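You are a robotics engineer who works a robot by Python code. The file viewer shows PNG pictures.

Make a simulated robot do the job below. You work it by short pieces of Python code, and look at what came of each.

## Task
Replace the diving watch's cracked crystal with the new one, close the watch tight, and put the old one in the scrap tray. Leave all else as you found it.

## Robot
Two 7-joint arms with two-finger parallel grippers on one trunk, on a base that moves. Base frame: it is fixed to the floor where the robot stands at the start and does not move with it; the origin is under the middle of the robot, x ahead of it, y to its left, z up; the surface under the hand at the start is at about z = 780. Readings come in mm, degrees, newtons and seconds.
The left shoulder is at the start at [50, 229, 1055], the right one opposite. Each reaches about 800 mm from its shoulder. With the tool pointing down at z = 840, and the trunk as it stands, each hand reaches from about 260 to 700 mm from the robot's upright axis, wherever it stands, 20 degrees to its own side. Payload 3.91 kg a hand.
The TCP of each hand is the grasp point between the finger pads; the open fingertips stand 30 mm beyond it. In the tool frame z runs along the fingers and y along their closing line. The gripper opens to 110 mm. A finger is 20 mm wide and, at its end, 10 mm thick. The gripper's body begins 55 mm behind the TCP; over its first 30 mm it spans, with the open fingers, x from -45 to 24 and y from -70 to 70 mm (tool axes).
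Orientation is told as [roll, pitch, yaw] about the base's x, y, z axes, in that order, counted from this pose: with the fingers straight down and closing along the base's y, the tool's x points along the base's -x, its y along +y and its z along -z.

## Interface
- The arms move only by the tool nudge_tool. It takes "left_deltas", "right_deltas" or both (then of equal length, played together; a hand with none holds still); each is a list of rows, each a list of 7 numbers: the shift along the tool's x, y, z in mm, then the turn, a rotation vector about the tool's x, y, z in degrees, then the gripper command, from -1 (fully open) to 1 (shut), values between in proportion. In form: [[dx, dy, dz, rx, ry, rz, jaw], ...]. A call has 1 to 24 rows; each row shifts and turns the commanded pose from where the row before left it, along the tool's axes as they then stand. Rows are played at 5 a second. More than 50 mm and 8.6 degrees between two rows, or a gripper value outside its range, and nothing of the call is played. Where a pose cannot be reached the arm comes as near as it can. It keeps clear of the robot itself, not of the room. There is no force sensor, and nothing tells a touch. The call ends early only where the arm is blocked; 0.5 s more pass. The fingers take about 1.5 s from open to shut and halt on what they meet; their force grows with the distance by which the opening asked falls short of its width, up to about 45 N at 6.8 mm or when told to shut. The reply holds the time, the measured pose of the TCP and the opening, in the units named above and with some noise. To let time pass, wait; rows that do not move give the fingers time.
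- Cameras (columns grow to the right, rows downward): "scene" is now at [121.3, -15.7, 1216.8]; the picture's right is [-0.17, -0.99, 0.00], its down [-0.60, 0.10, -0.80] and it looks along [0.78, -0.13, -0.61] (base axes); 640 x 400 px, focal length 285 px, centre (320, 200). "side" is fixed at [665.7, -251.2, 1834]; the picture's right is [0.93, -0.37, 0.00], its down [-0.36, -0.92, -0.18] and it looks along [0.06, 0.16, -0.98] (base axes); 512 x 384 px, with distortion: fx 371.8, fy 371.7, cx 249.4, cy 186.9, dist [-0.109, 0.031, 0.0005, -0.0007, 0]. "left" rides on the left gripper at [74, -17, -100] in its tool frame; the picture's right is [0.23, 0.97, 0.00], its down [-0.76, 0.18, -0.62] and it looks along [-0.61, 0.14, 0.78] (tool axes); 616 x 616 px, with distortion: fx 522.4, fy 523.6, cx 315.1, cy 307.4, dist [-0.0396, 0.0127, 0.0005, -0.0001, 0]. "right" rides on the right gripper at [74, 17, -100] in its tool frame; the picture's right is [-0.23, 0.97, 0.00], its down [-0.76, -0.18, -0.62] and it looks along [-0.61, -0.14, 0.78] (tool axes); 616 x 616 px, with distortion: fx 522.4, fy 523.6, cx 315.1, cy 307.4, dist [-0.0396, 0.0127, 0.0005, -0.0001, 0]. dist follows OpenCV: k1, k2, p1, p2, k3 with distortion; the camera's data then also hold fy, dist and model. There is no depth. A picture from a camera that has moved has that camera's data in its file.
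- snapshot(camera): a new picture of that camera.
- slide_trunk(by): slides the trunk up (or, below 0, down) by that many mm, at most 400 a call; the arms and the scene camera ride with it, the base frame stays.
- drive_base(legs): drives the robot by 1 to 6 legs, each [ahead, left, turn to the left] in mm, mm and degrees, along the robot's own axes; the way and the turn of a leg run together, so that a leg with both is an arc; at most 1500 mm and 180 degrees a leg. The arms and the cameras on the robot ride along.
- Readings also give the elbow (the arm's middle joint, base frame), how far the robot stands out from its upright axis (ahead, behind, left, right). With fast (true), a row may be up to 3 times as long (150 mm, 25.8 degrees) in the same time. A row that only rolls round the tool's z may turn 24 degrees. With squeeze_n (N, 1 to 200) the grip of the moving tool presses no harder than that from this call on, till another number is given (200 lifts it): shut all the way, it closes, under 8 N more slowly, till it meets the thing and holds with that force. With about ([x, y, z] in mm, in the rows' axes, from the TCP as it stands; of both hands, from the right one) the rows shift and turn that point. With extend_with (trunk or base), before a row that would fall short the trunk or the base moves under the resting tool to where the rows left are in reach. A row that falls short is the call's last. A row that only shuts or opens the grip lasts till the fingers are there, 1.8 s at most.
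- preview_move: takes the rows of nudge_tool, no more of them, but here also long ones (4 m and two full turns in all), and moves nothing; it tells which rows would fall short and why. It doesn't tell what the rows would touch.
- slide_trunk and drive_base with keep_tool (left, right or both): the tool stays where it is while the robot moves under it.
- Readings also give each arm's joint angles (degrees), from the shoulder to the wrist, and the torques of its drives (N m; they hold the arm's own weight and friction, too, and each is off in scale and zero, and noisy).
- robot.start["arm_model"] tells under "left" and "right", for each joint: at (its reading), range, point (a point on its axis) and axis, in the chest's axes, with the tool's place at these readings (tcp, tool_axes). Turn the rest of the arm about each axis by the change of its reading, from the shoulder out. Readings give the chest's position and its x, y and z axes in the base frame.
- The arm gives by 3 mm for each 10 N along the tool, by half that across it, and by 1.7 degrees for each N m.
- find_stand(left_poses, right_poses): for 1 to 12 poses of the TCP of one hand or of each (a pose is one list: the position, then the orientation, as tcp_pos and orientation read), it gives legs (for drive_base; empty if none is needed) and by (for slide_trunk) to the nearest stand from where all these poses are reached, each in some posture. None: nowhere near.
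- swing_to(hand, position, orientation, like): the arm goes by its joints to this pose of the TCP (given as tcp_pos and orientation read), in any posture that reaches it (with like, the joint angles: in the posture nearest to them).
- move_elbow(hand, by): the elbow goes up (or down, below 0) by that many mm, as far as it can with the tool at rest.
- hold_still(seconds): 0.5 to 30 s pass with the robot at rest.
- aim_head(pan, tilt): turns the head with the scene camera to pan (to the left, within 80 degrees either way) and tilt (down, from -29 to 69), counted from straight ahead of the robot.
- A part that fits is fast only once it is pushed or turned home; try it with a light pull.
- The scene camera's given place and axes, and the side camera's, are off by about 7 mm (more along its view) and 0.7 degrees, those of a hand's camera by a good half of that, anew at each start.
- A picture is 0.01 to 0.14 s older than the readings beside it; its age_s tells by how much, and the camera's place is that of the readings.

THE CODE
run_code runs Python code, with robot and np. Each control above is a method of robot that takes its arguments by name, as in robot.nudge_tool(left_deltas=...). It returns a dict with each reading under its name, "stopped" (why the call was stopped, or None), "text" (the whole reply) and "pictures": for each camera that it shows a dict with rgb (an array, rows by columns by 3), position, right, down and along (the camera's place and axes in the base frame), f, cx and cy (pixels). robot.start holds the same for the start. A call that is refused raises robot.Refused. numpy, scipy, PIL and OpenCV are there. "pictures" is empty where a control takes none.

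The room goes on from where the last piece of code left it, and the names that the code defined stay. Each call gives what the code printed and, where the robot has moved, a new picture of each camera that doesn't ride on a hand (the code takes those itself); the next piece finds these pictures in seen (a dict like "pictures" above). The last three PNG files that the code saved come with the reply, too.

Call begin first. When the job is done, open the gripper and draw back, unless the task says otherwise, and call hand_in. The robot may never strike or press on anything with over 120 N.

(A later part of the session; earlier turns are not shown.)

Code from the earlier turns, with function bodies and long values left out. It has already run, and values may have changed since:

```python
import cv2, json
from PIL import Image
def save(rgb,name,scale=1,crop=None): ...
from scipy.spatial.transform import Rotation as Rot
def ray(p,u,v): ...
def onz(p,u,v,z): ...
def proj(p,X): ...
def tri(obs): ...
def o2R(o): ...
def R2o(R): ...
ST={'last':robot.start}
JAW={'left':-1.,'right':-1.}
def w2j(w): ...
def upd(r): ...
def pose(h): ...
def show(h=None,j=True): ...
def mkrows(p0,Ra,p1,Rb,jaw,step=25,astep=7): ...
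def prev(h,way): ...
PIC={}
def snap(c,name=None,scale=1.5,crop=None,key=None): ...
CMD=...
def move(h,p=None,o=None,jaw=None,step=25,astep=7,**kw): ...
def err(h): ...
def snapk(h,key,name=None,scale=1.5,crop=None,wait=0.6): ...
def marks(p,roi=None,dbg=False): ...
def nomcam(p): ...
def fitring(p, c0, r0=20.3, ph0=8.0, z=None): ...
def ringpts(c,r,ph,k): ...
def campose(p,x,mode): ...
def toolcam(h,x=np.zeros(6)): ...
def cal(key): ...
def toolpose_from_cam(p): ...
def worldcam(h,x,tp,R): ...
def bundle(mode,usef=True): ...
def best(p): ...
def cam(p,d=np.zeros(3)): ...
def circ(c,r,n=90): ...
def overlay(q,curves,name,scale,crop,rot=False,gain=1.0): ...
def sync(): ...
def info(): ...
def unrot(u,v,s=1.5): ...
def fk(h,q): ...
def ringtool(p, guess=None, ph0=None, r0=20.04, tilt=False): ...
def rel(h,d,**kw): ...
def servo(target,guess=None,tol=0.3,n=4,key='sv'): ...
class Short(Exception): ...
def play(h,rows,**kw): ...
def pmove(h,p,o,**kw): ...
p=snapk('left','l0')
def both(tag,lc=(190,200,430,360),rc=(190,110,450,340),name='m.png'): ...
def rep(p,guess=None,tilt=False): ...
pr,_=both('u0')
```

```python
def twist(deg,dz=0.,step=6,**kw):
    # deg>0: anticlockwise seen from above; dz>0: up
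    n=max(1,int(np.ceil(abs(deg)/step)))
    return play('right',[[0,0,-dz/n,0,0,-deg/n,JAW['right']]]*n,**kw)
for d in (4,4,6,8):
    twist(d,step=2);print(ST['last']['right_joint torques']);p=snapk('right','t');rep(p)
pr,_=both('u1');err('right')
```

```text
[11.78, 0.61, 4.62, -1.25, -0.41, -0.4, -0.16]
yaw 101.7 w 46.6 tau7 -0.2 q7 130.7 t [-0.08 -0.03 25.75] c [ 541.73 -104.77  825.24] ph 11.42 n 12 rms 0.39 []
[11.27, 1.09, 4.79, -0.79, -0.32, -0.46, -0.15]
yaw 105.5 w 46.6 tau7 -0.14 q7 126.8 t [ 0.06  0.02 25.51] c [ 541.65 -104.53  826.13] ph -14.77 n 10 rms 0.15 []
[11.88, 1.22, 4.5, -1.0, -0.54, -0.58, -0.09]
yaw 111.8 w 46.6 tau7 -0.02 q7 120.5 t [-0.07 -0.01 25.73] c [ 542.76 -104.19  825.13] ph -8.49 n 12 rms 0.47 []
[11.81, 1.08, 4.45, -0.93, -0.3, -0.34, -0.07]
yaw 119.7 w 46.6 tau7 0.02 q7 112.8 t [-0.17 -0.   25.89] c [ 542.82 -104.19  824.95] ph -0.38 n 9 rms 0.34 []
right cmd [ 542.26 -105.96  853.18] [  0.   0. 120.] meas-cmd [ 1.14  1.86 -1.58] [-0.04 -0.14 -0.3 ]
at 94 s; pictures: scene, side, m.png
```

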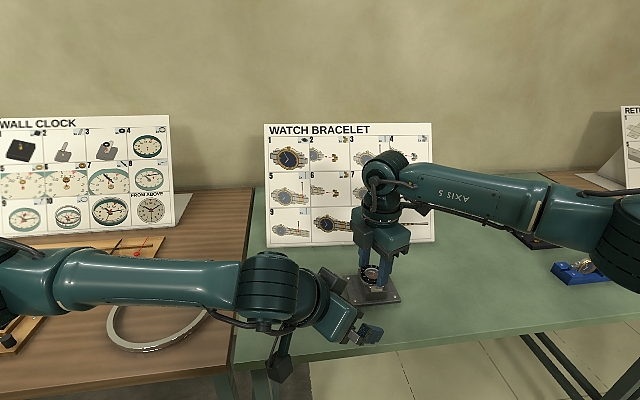

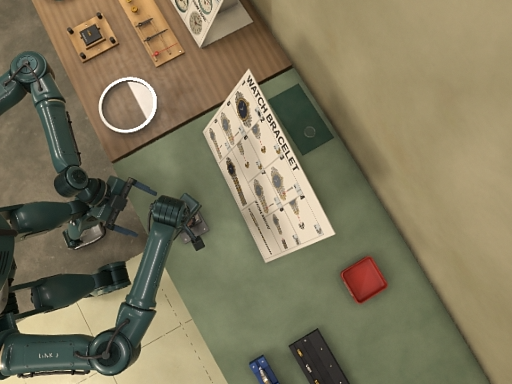

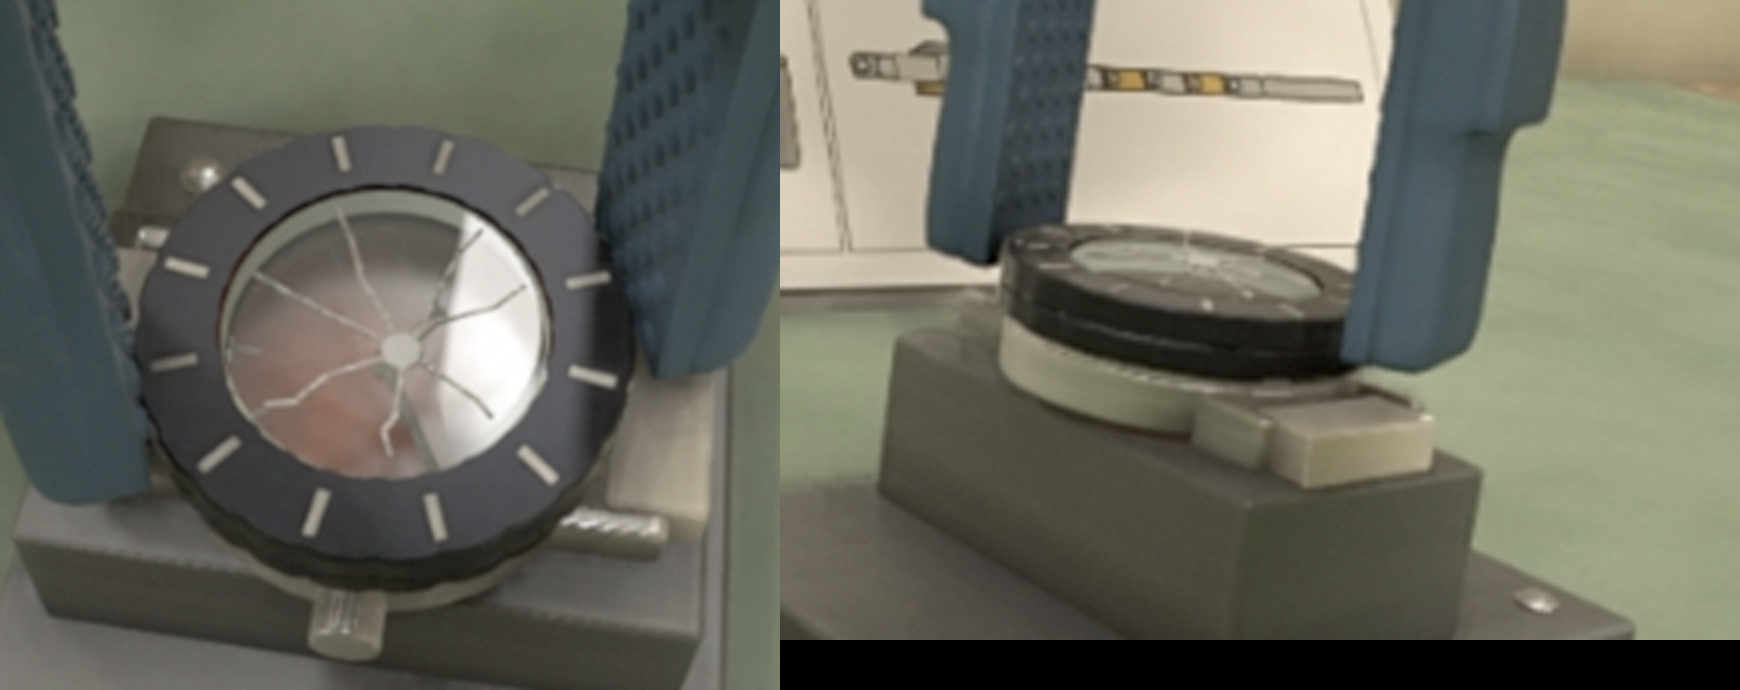

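```python
TOT=22;ims=[]
def lcrop(key,lc=(240,235,380,325),s=5):
    pl=snapk('left',key,wait=0);x0,y0,x1,y1=lc
    b=cv2.resize(pl['rgb'][y0:y1,x0:x1][::-1,::-1],None,fx=s,fy=s,interpolation=cv2.INTER_CUBIC)
    return (255*(b/255.)**(1/1.4)).astype(np.uint8)
def grid(ims,nc,name='m.png'):
    ims=list(ims)
    while len(ims)%nc: ims.append(np.zeros_like(ims[0]))
    Image.fromarray(np.vstack([np.hstack(ims[i:i+nc]) for i in range(0,len(ims),nc)])).save(name)
for d in (23,45,45,45):
    twist(d,dz=d/360*1.0);TOT+=d;p=snapk('right','t%d'%TOT);print(TOT,end=' ');rep(p);print('    ',ST['last']['right_joint torques'])
    ims.append(lcrop('l%d'%TOT))
grid(ims,2);err('right')
```

```text
45 yaw 142.8 w 46.6 tau7 0.08 q7 89.6 t [-0.13 -0.06 25.79] c [ 542.23 -104.34  824.91] ph -7.39 n 12 rms 0.14 []
     [11.12, 0.77, 4.3, -1.16, -0.03, -0.21, 0.08]
90 yaw -171.7 w 46.6 tau7 0.04 q7 43.9 t [ 0.04 -0.08 25.52] c [ 543.13 -105.17  825.55] ph 8.07 n 12 rms 0.36 []
     [12.05, 2.5, 4.46, -1.52, -0.53, -0.2, 0.04]
135 yaw -127.0 w 46.6 tau7 0.09 q7 -0.6 t [ 0.06 -0.09 25.5 ] c [ 542.28 -104.29  825.41] ph -7.21 n 11 rms 0.13 []
     [11.3, 1.55, 4.5, 0.06, -0.11, -0.24, 0.09]
180 yaw -82.1 w 46.6 tau7 0.16 q7 -45.4 t [ 0.14 -0.08 25.41] c [ 543.13 -104.57  825.84] ph 7.65 n 12 rms 0.13 []
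     [11.65, 0.83, 4.19, -0.31, 0.0, -0.2, 0.16]
right cmd [ 542.26 -105.96  853.62] [  0.   0. -82.] meas-cmd [ 1.14  1.56 -1.72] [ 0.23 -0.17 -0.1 ]
at 103 s; pictures: scene, side, m.png
```

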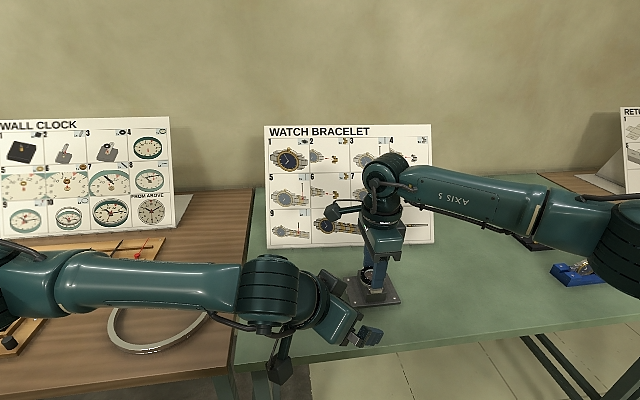

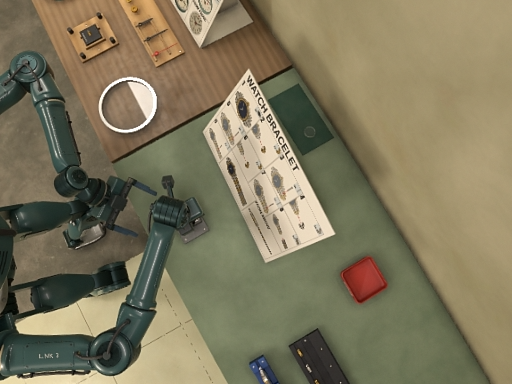

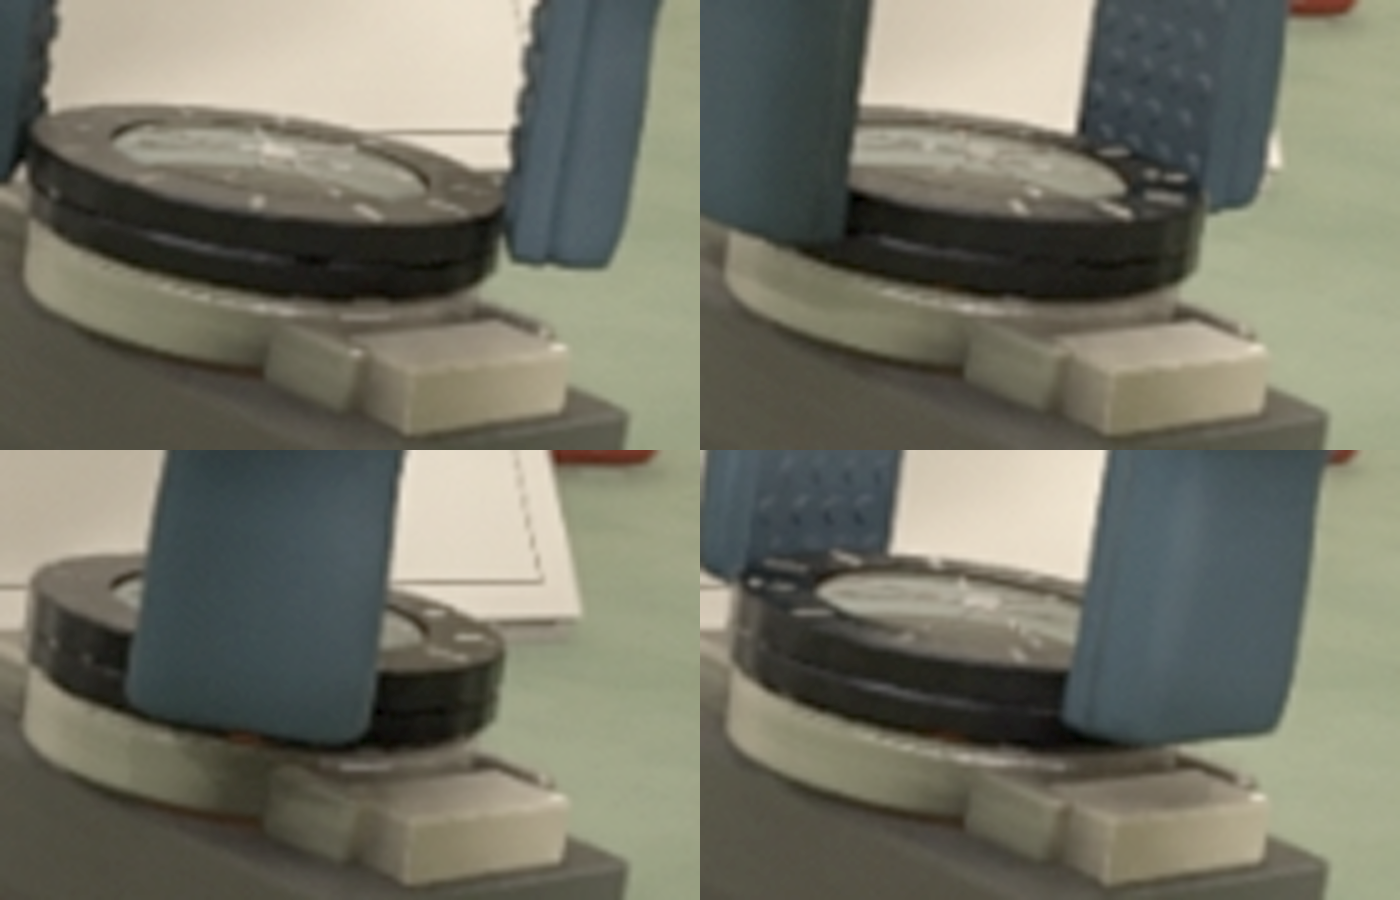

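```python
ims=[]
for d in (45,45):
    twist(d,dz=d/360*1.5);TOT+=d;p=snapk('right','t%d'%TOT);print(TOT,end=' ');rep(p);print('    ',ST['last']['right_joint torques'])
    ims.append(lcrop('l%d'%TOT))
rel('right',[0,0,1.5]);p=snapk('right','t');rep(p);print('    ',ST['last']['right_joint torques']);err('right');ims.append(lcrop('l'))
grid(ims,2)
```

```text
225 yaw -37.0 w 46.6 tau7 0.12 q7 -90.6 t [-0.01 -0.1  25.76] c [ 543.2  -104.56  825.8 ] ph -7.23 n 12 rms 0.25 []
     [11.53, 0.91, 4.15, -0.49, -0.07, -0.23, 0.12]
270 yaw 8.0 w 46.6 tau7 0.08 q7 -135.5 t [ 0.09 -0.03 25.59] c [ 542.95 -104.81  826.16] ph 7.79 n 11 rms 0.21 []
     [11.27, 0.96, 4.18, -0.54, 0.02, -0.15, 0.08]
yaw 7.8 w 46.6 tau7 0.12 q7 -135.4 t [ 0.07 -0.03 25.63] c [ 541.36 -104.92  828.22] ph 7.55 n 11 rms 0.21 []
     [11.55, 1.02, 4.77, -0.15, -0.17, -0.16, 0.12]
right cmd [ 542.26 -105.96  855.49] [0. 0. 8.] meas-cmd [-1.06  1.56 -0.89] [ 0.11 -0.09 -0.1 ]
at 110 s; pictures: scene, side, m.png
```

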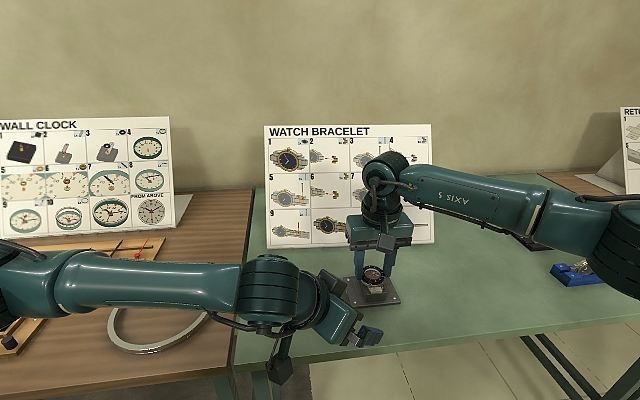

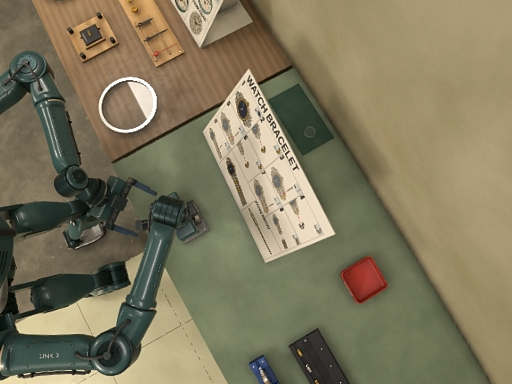

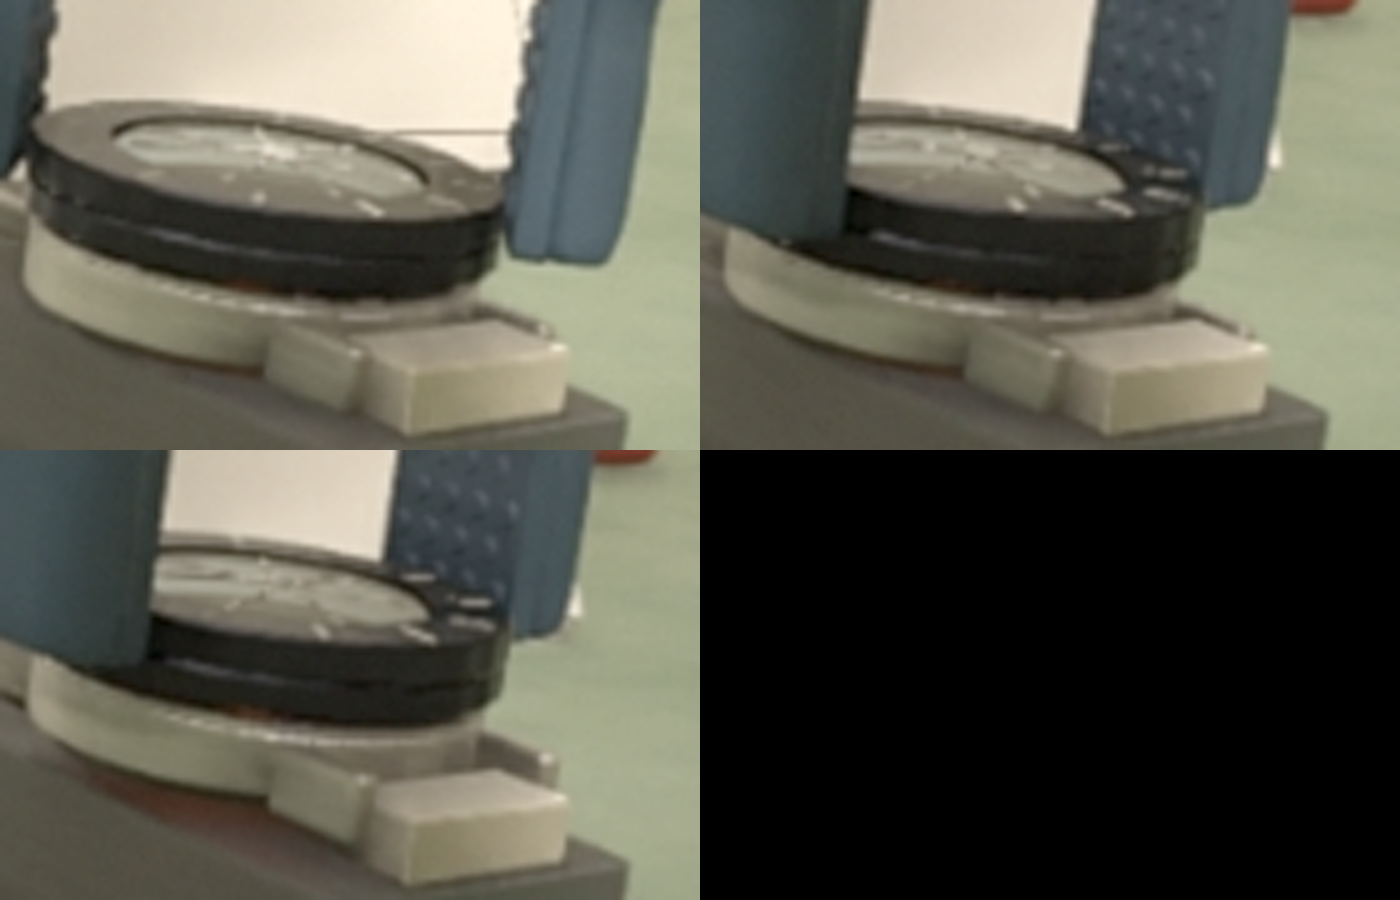

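```python
ims=[]
rel('right',[0,0,-2.0]);p=snapk('right','t');rep(p);ims.append(lcrop('l'))
play('right',[[0,0,0,0,0,0,w2j(58)]]);p=snapk('right','t');rep(p);ims.append(lcrop('l'))
rel('right',[0,0,4])
twist(-270,step=18)
servo([0,0,-25.6]);ims.append(lcrop('l'))
play('right',[[0,0,0,0,0,0,1]])
p=snapk('right','t');rep(p);ims.append(lcrop('l'));err('right')
grid(ims,2)
```

```text
yaw 7.9 w 46.6 tau7 0.02 q7 -135.5 t [ 0.1  -0.03 25.59] c [ 542.66 -105.08  826.22] ph 7.69 n 11 rms 0.20 []
yaw 7.9 w 57.5 tau7 0.06 q7 -135.5 t [ 0.18 -0.02 25.35] c [ 542.48 -105.03  826.46] ph 7.68 n 12 rms 0.12 []
off [ -0.65   0.82 -28.04] c [ 541.8  -103.99  826.08] ph 7.69 n 11 rms 0.11
off [ -0.52  -0.5  -25.77] c [ 541.37 -104.77  826.1 ] ph 7.69 n 11 rms 0.16
off [  0.49  -0.47 -25.77] c [ 542.57 -105.03  825.6 ] ph 7.70 n 11 rms 0.17
off [  0.5   -0.49 -25.76] c [ 542.57 -105.    825.56] ph 7.71 n 11 rms 0.19
yaw 97.7 w 46.3 tau7 0.13 q7 134.8 t [ 0.51  0.05 25.98] c [ 542.11 -105.    825.45] ph 7.69 n 11 rms 0.09 []
right cmd [ 541.58 -106.11  854.71] [ 0.  0. 98.] meas-cmd [ 0.62  1.11 -2.21] [-0.  -0.  -0.1]
at 122 s; pictures: scene, side, m.png
```

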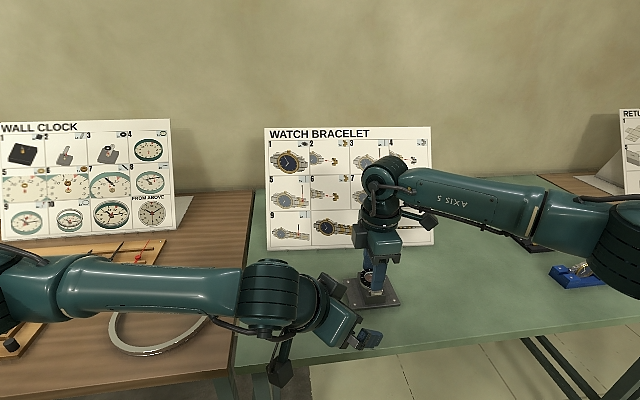

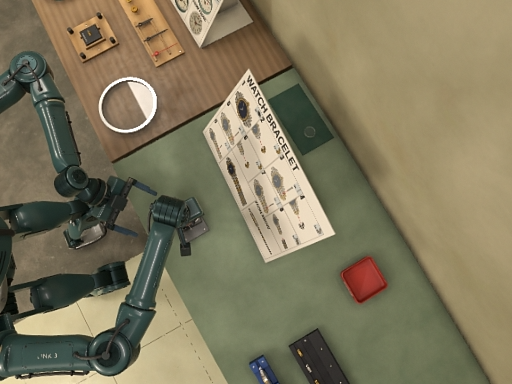

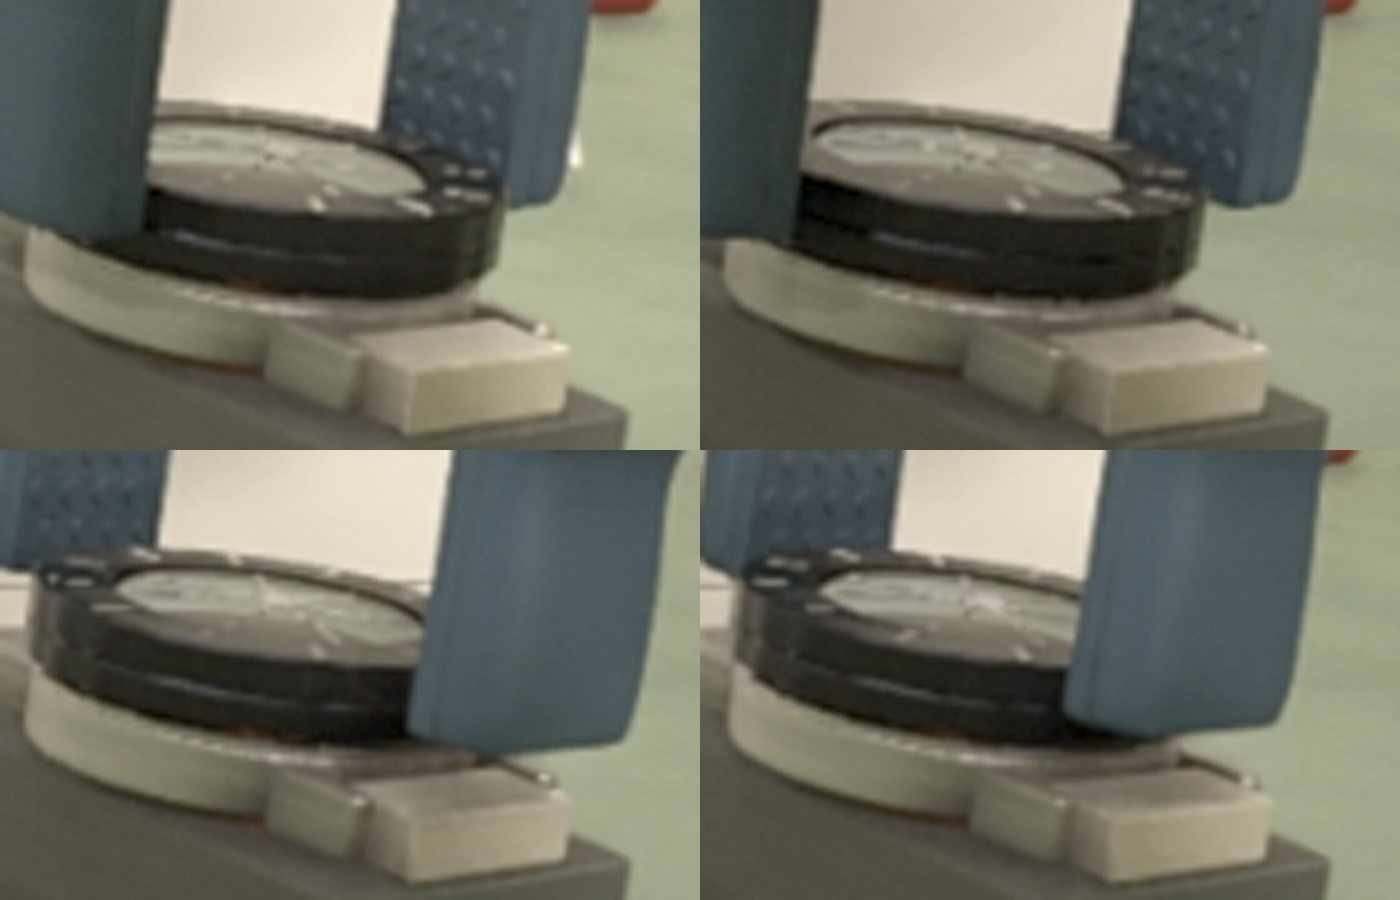

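```python
ims=[]
twist(90,dz=0.1);TOT+=90;p=snapk('right','t%d'%TOT);print(TOT,end=' ');rep(p);ims.append(lcrop('l%d'%TOT))
rel('right',[0,0,1.8]);p=snapk('right','t');rep(p);ims.append(lcrop('l'))
grid(ims,2)
```

```text
360 yaw -172.1 w 46.3 tau7 0.1 q7 44.6 t [ 0.46 -0.04 26.06] c [ 541.64 -105.14  826.05] ph 7.74 n 12 rms 0.50 []
yaw -172.1 w 46.3 tau7 0.06 q7 44.6 t [ 0.47 -0.05 26.03] c [ 541.94 -104.46  827.79] ph 7.78 n 11 rms 0.26 []
at 127 s; pictures: scene, side, m.png
```

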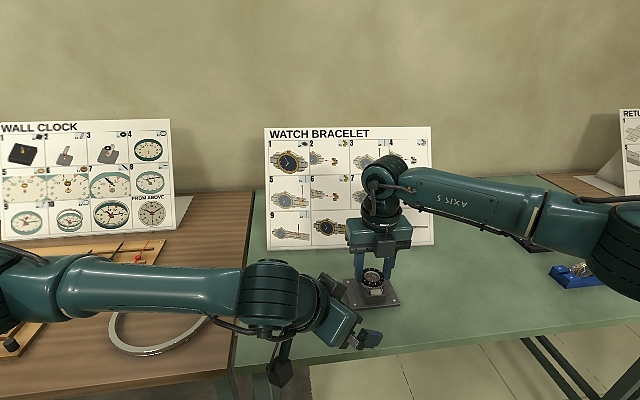

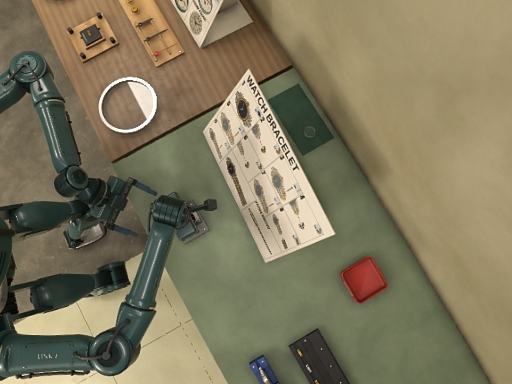

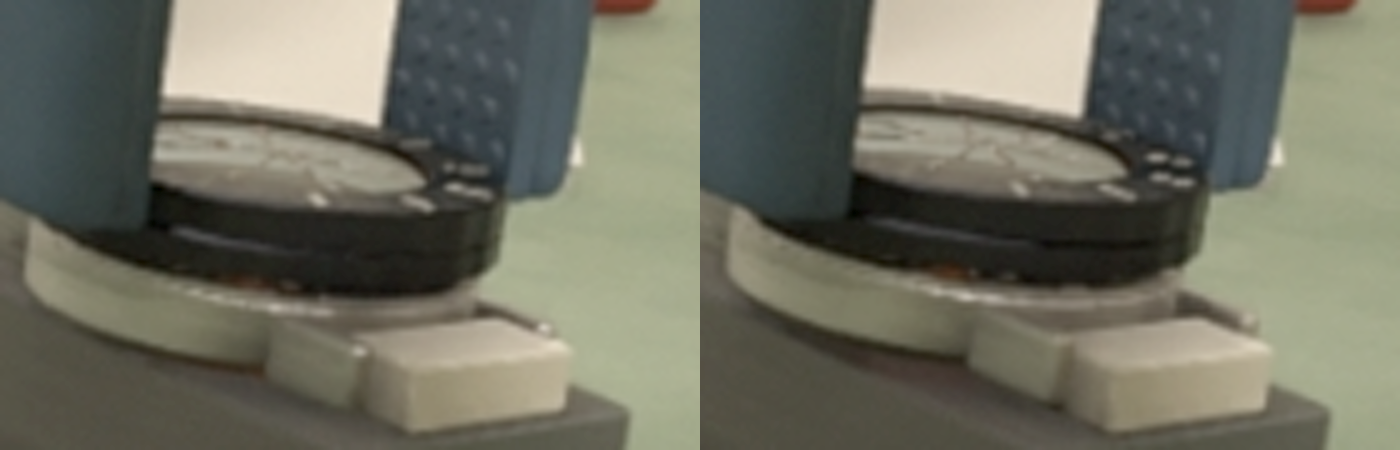

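```python
ims=[]
rel('right',[0,0,-2.0]);ims.append(lcrop('l'))
twist(90,dz=0.3);TOT+=90;p=snapk('right','t%d'%TOT);print(TOT,end=' ');rep(p);ims.append(lcrop('l%d'%TOT))
rel('right',[0,0,2.0]);p=snapk('right','t');rep(p);ims.append(lcrop('l'))
grid(ims,2)
```

```text
450 yaw -82.0 w 46.3 tau7 -0.03 q7 -45.5 t [ 0.6  -0.03 25.88] c [ 541.46 -104.5   826.7 ] ph 7.91 n 12 rms 0.09 []
yaw -82.2 w 46.3 tau7 0.04 q7 -45.5 t [ 0.66 -0.02 25.78] c [ 543.2  -104.83  829.23] ph 7.72 n 12 rms 0.10 []
at 133 s; pictures: scene, side, m.png
```

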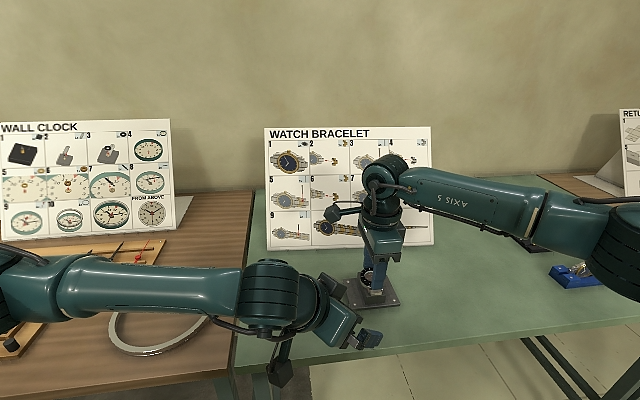

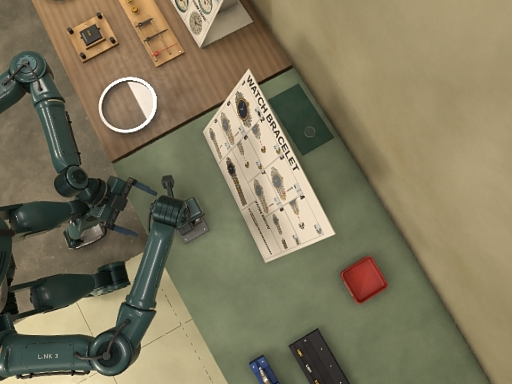

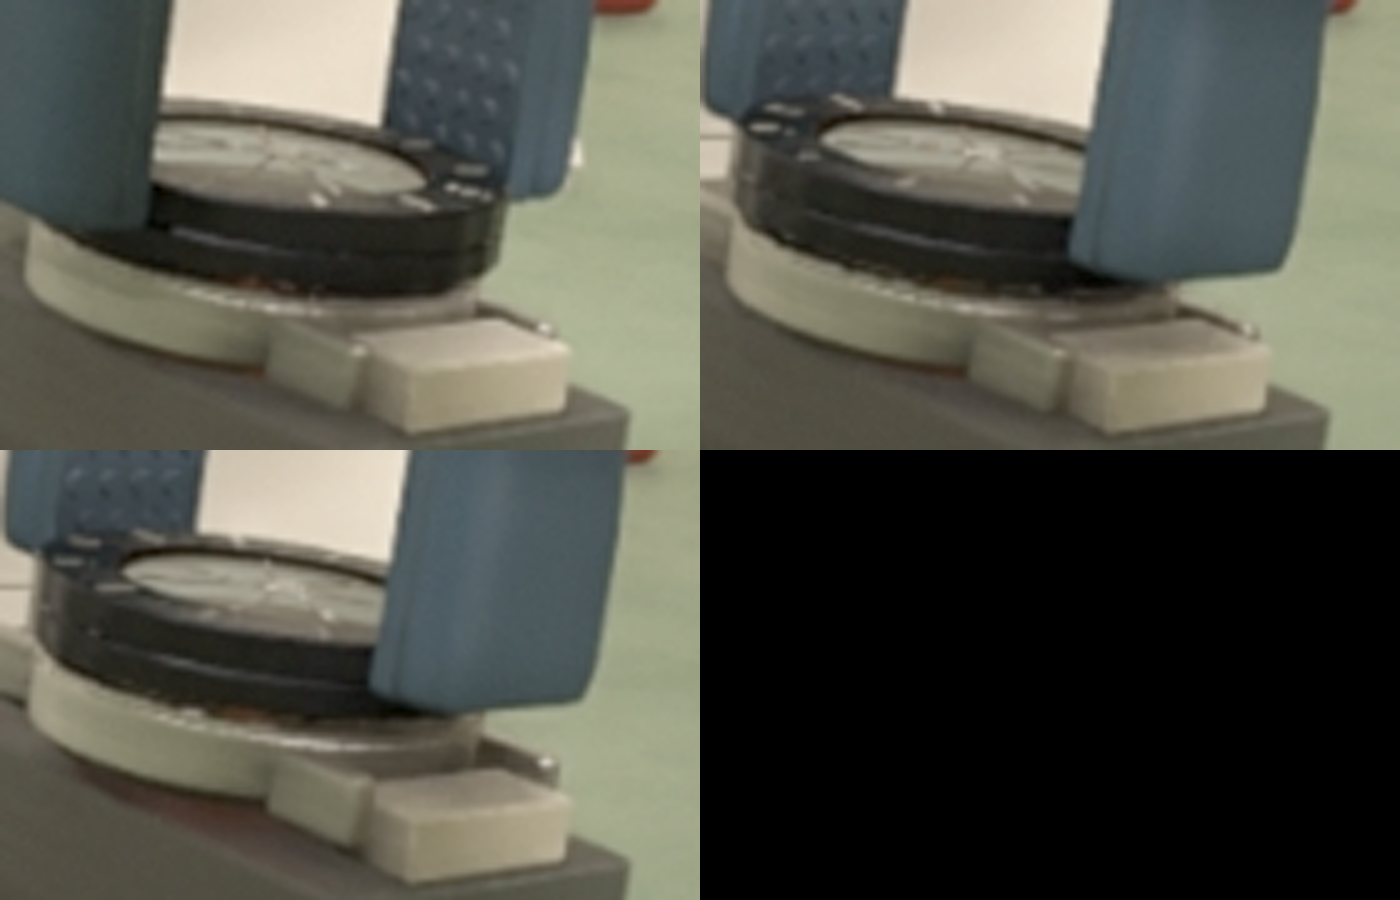

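```python
ims=[]
rel('right',[0,0,-2.2]);ims.append(lcrop('l'))
twist(100,dz=0.3);TOT+=100;p=snapk('right','t%d'%TOT);print(TOT,end=' ');rep(p);ims.append(lcrop('l%d'%TOT))
rel('right',[0,0,2.0]);p=snapk('right','t');rep(p);ims.append(lcrop('l'))
grid(ims,2)
```

```text
550 yaw 17.9 w 46.3 tau7 0.12 q7 -145.5 t [ 0.61  0.03 26.  ] c [ 541.5  -105.03  826.11] ph -12.17 n 11 rms 0.18 []
yaw 17.9 w 46.3 tau7 0.03 q7 -145.3 t [ 0.6   0.03 26.01] c [ 541.31 -104.87  828.3 ] ph -12.22 n 11 rms 0.19 []
at 140 s; pictures: scene, side, m.png
```

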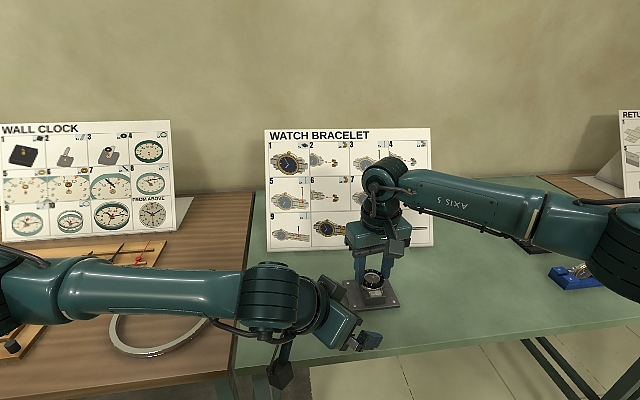

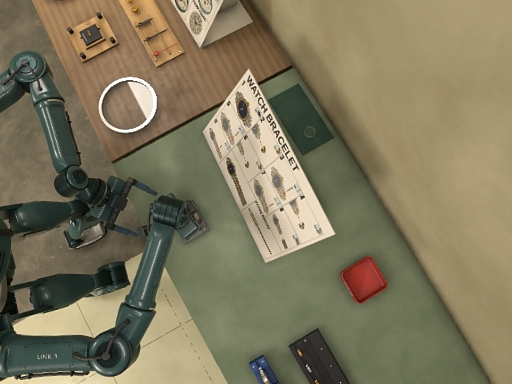

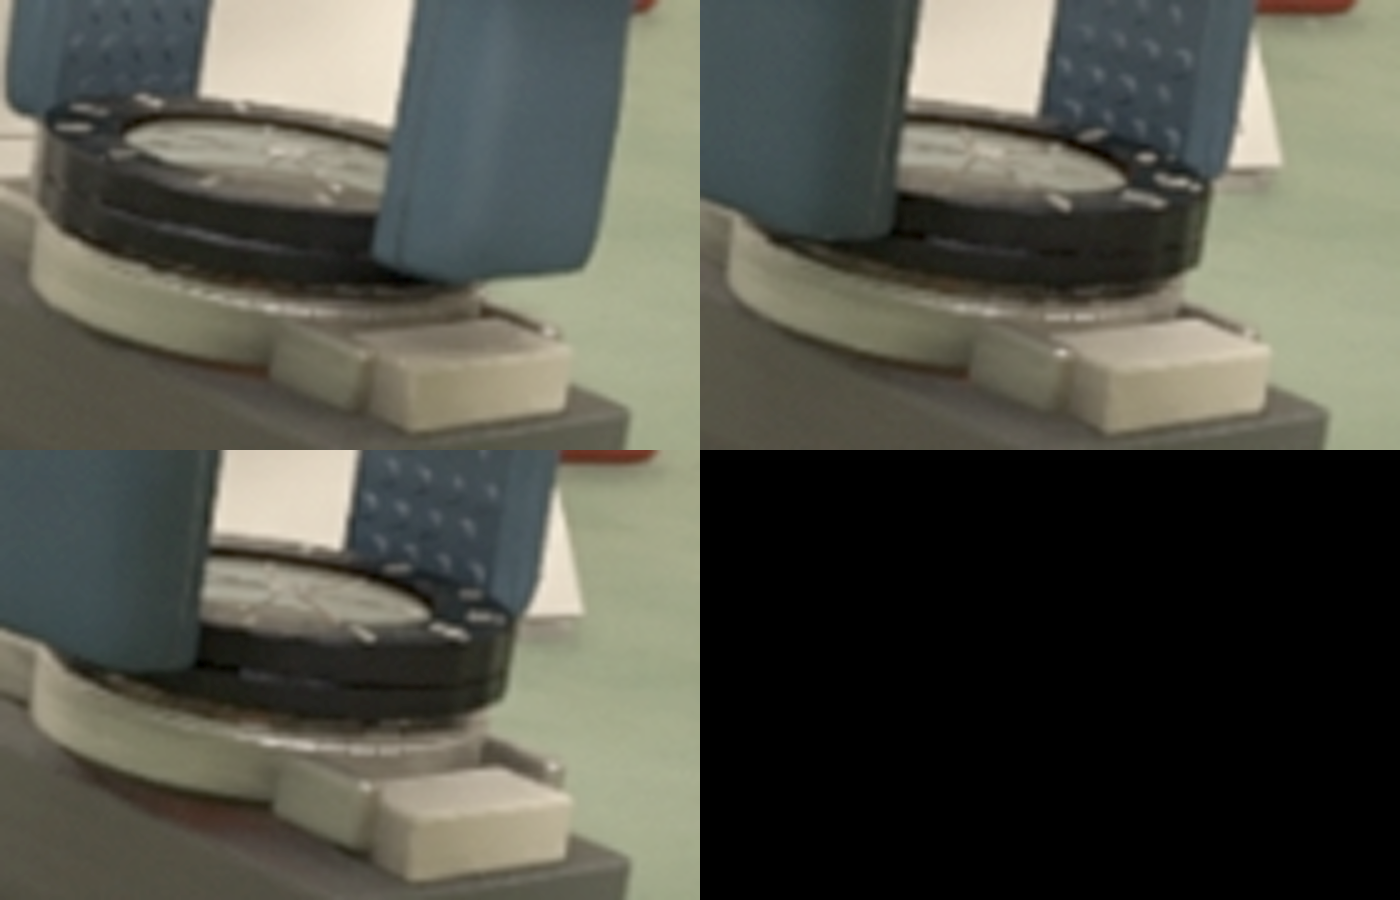

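```python
ims=[]
rel('right',[0,0,-2.2]);ims.append(lcrop('l'))
play('right',[[0,0,0,0,0,0,w2j(58)]]);p=snapk('right','t');rep(p)
rel('right',[0,0,4])
twist(-280,step=18)
servo([0,0,-25.4],n=3,tol=0.35)
play('right',[[0,0,0,0,0,0,1]])
p=snapk('right','t');rep(p);ims.append(lcrop('l'));err('right')
twist(90,dz=0.1);TOT+=90;p=snapk('right','t%d'%TOT);print(TOT,end=' ');rep(p);ims.append(lcrop('l%d'%TOT))
rel('right',[0,0,2.2]);p=snapk('right','t');rep(p);ims.append(lcrop('l'))
grid(ims,2)
```

```text
yaw 17.9 w 58.4 tau7 0.01 q7 -145.3 t [ 0.54 -0.08 25.02] c [ 541.1  -104.8   827.28] ph -12.19 n 12 rms 0.14 []
off [  0.28   0.35 -29.12] c [ 541.69 -104.18  827.22] ph -12.31 n 10 rms 0.09
off [  0.39  -0.7  -25.1 ] c [ 541.42 -105.12  826.8 ] ph -12.24 n 9 rms 0.11
off [ -0.67   0.2  -24.77] c [ 541.56 -105.4   826.9 ] ph -12.21 n 10 rms 0.18
yaw 97.9 w 46.3 tau7 0.09 q7 134.5 t [-0.58  0.02 25.02] c [ 542.09 -105.1   826.68] ph -12.19 n 11 rms 0.36 []
right cmd [ 542.25 -106.45  855.39] [ 0.  0. 98.] meas-cmd [ 0.35  1.25 -3.29] [-0.2  -0.03 -0.  ]
640 yaw -172.6 w 46.3 tau7 0.06 q7 45.0 t [-0.83 -0.07 25.4 ] c [ 541.3  -105.33  826.24] ph -12.63 n 12 rms 0.30 []
yaw -172.0 w 46.3 tau7 0.03 q7 44.6 t [-0.89 -0.08 25.5 ] c [ 541.41 -105.16  828.72] ph -12.18 n 12 rms 0.58 []
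at 155 s; pictures: scene, side, m.png
```

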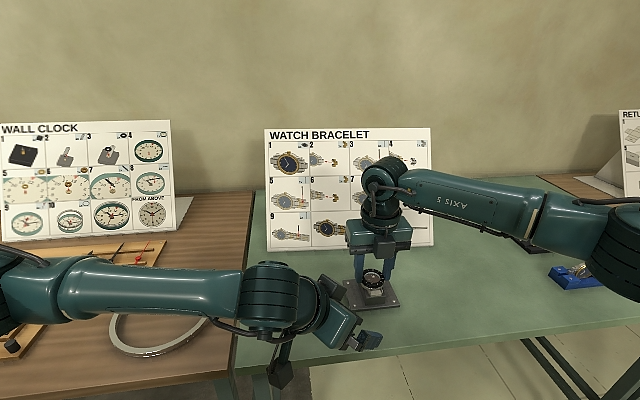

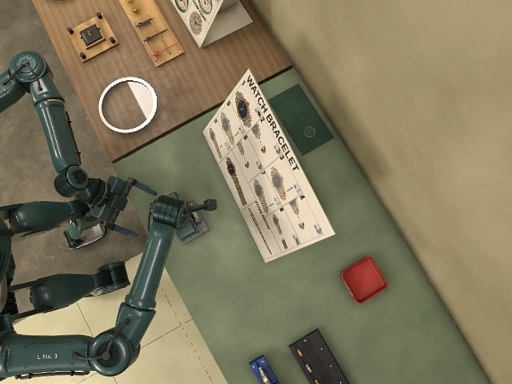

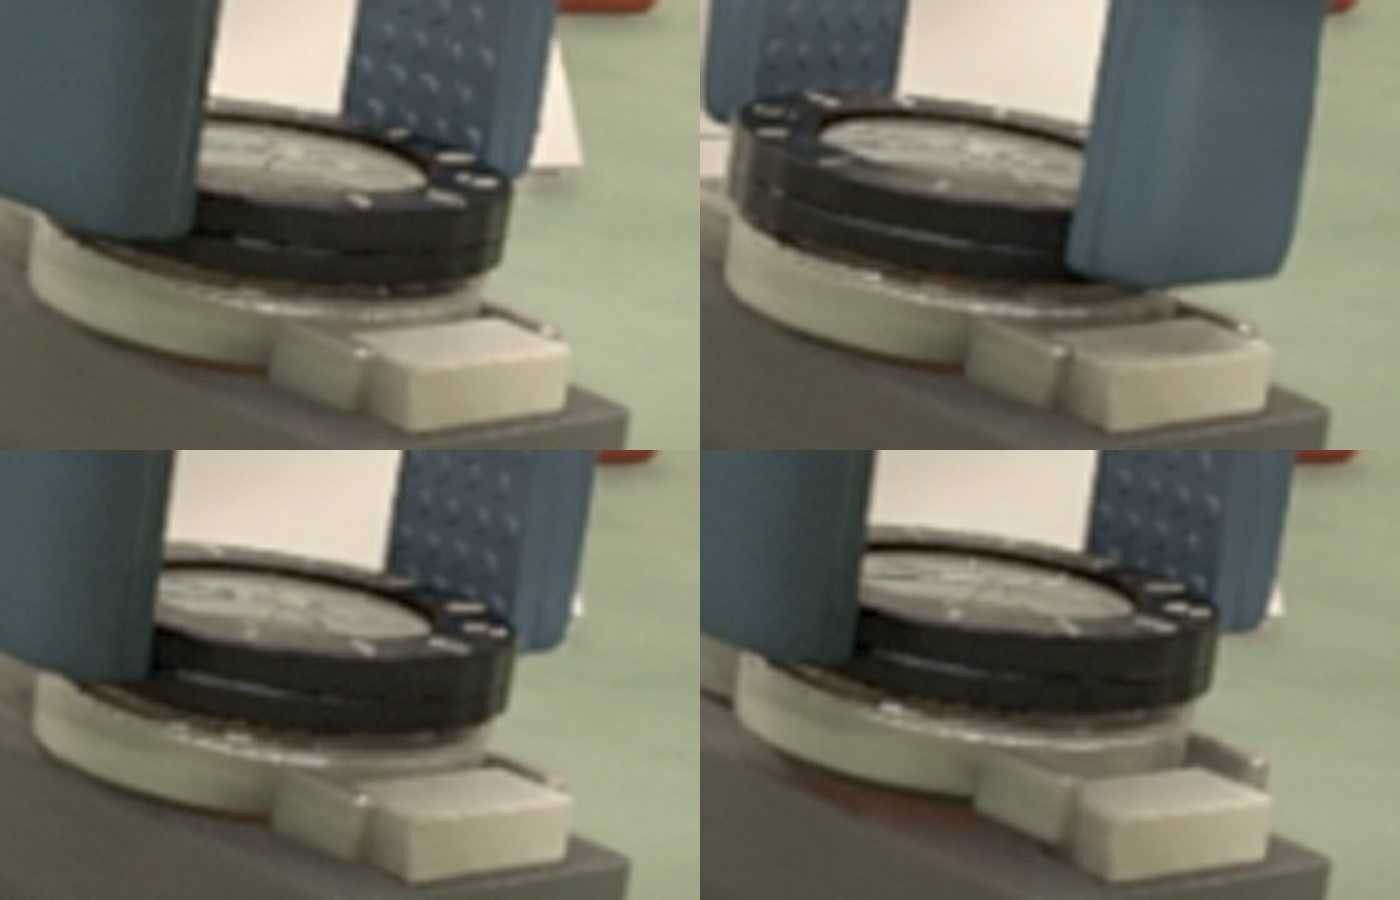

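```python
ims=[]
rel('right',[0.3,0.3,-2.2]);ims.append(lcrop('l'))
twist(90,dz=0.3);TOT+=90;p=snapk('right','t%d'%TOT);print(TOT,end=' ');rep(p);ims.append(lcrop('l%d'%TOT))
rel('right',[0,0,2.0]);p=snapk('right','t');rep(p);ims.append(lcrop('l'))
grid(ims,2)
```

```text
730 yaw -82.2 w 46.3 tau7 0.07 q7 -45.5 t [-0.49 -0.05 24.88] c [ 541.42 -104.85  827.52] ph -12.25 n 12 rms 0.09 []
yaw -82.1 w 46.3 tau7 0.0 q7 -45.6 t [-0.55 -0.06 24.99] c [ 542.94 -104.66  827.78] ph -12.12 n 12 rms 0.11 []
at 161 s; pictures: scene, side, m.png
```

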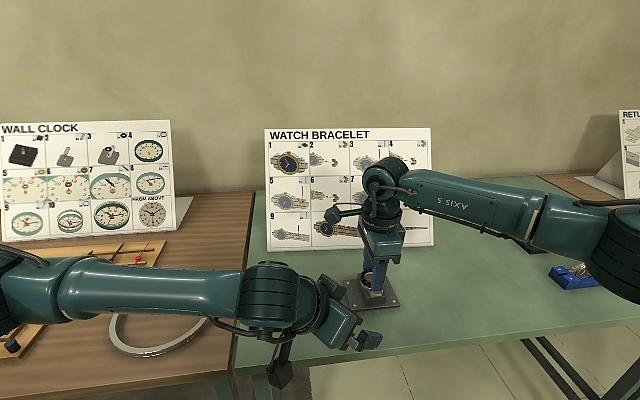

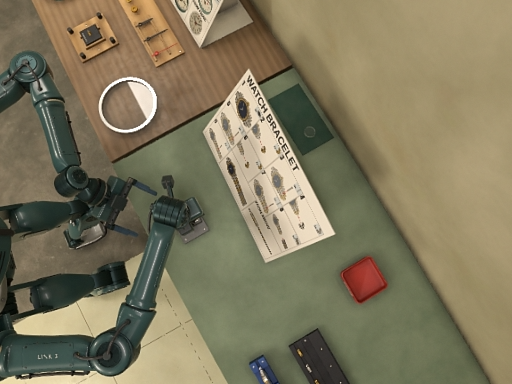

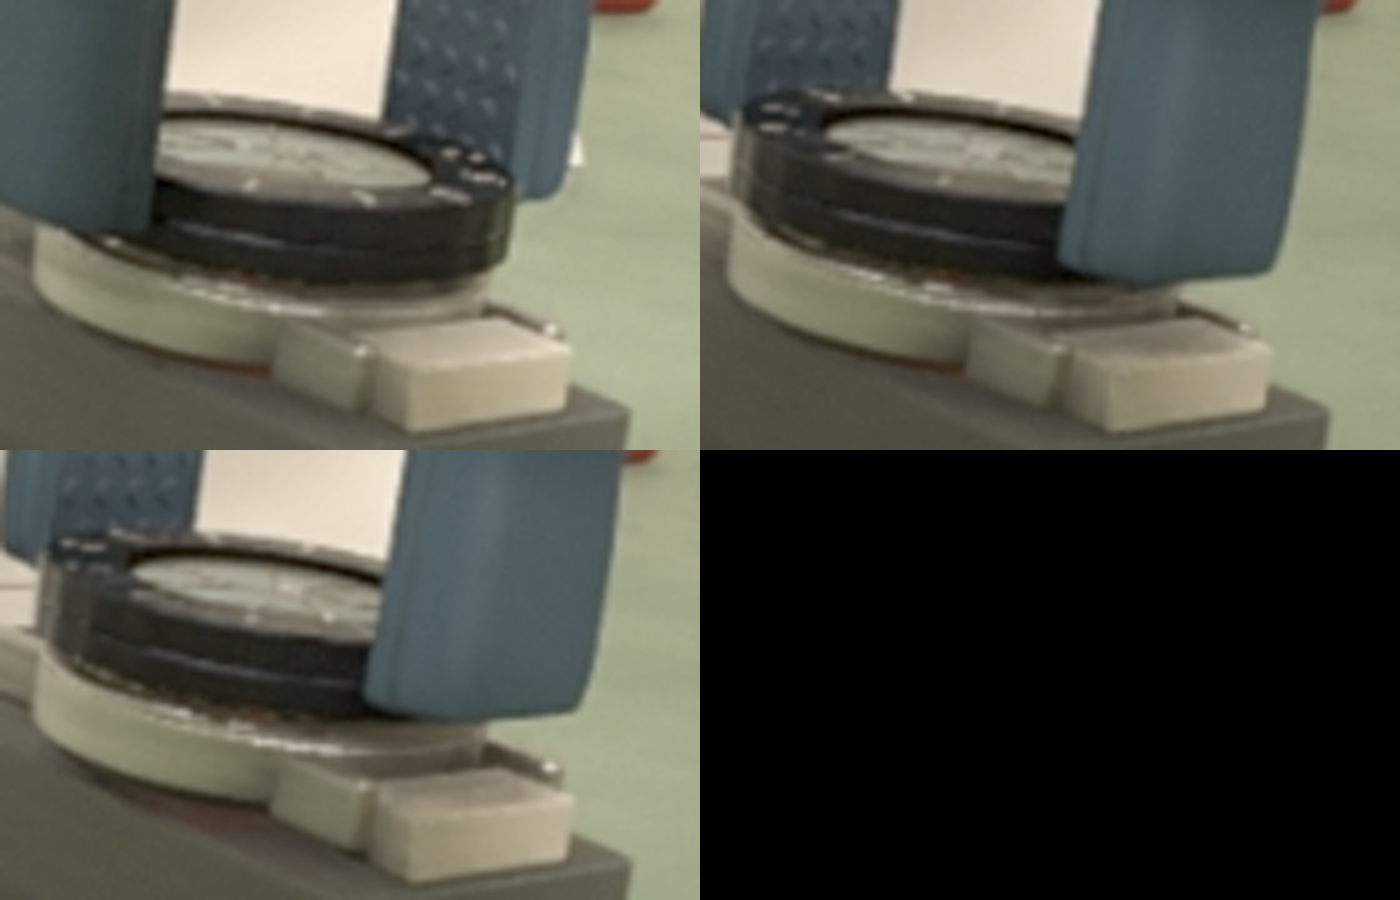

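```python
ims=[]
rel('right',[0,0,-2.0]);ims.append(lcrop('l'))
twist(100,dz=0.25);TOT+=100;p=snapk('right','t%d'%TOT);print(TOT,end=' ');rep(p);ims.append(lcrop('l%d'%TOT))
rel('right',[0,0,2.0]);p=snapk('right','t');rep(p);ims.append(lcrop('l'))
grid(ims,2)
```

```text
830 yaw 18.0 w 46.3 tau7 0.02 q7 -145.6 t [-0.51  0.01 25.04] c [ 542.36 -104.87  827.33] ph -2.00 n 10 rms 0.18 []
yaw 17.8 w 46.3 tau7 0.06 q7 -145.6 t [-0.64 -0.04 25.25] c [ 542.12 -105.25  827.49] ph -2.20 n 11 rms 0.86 []
at 167 s; pictures: scene, side, m.png
```

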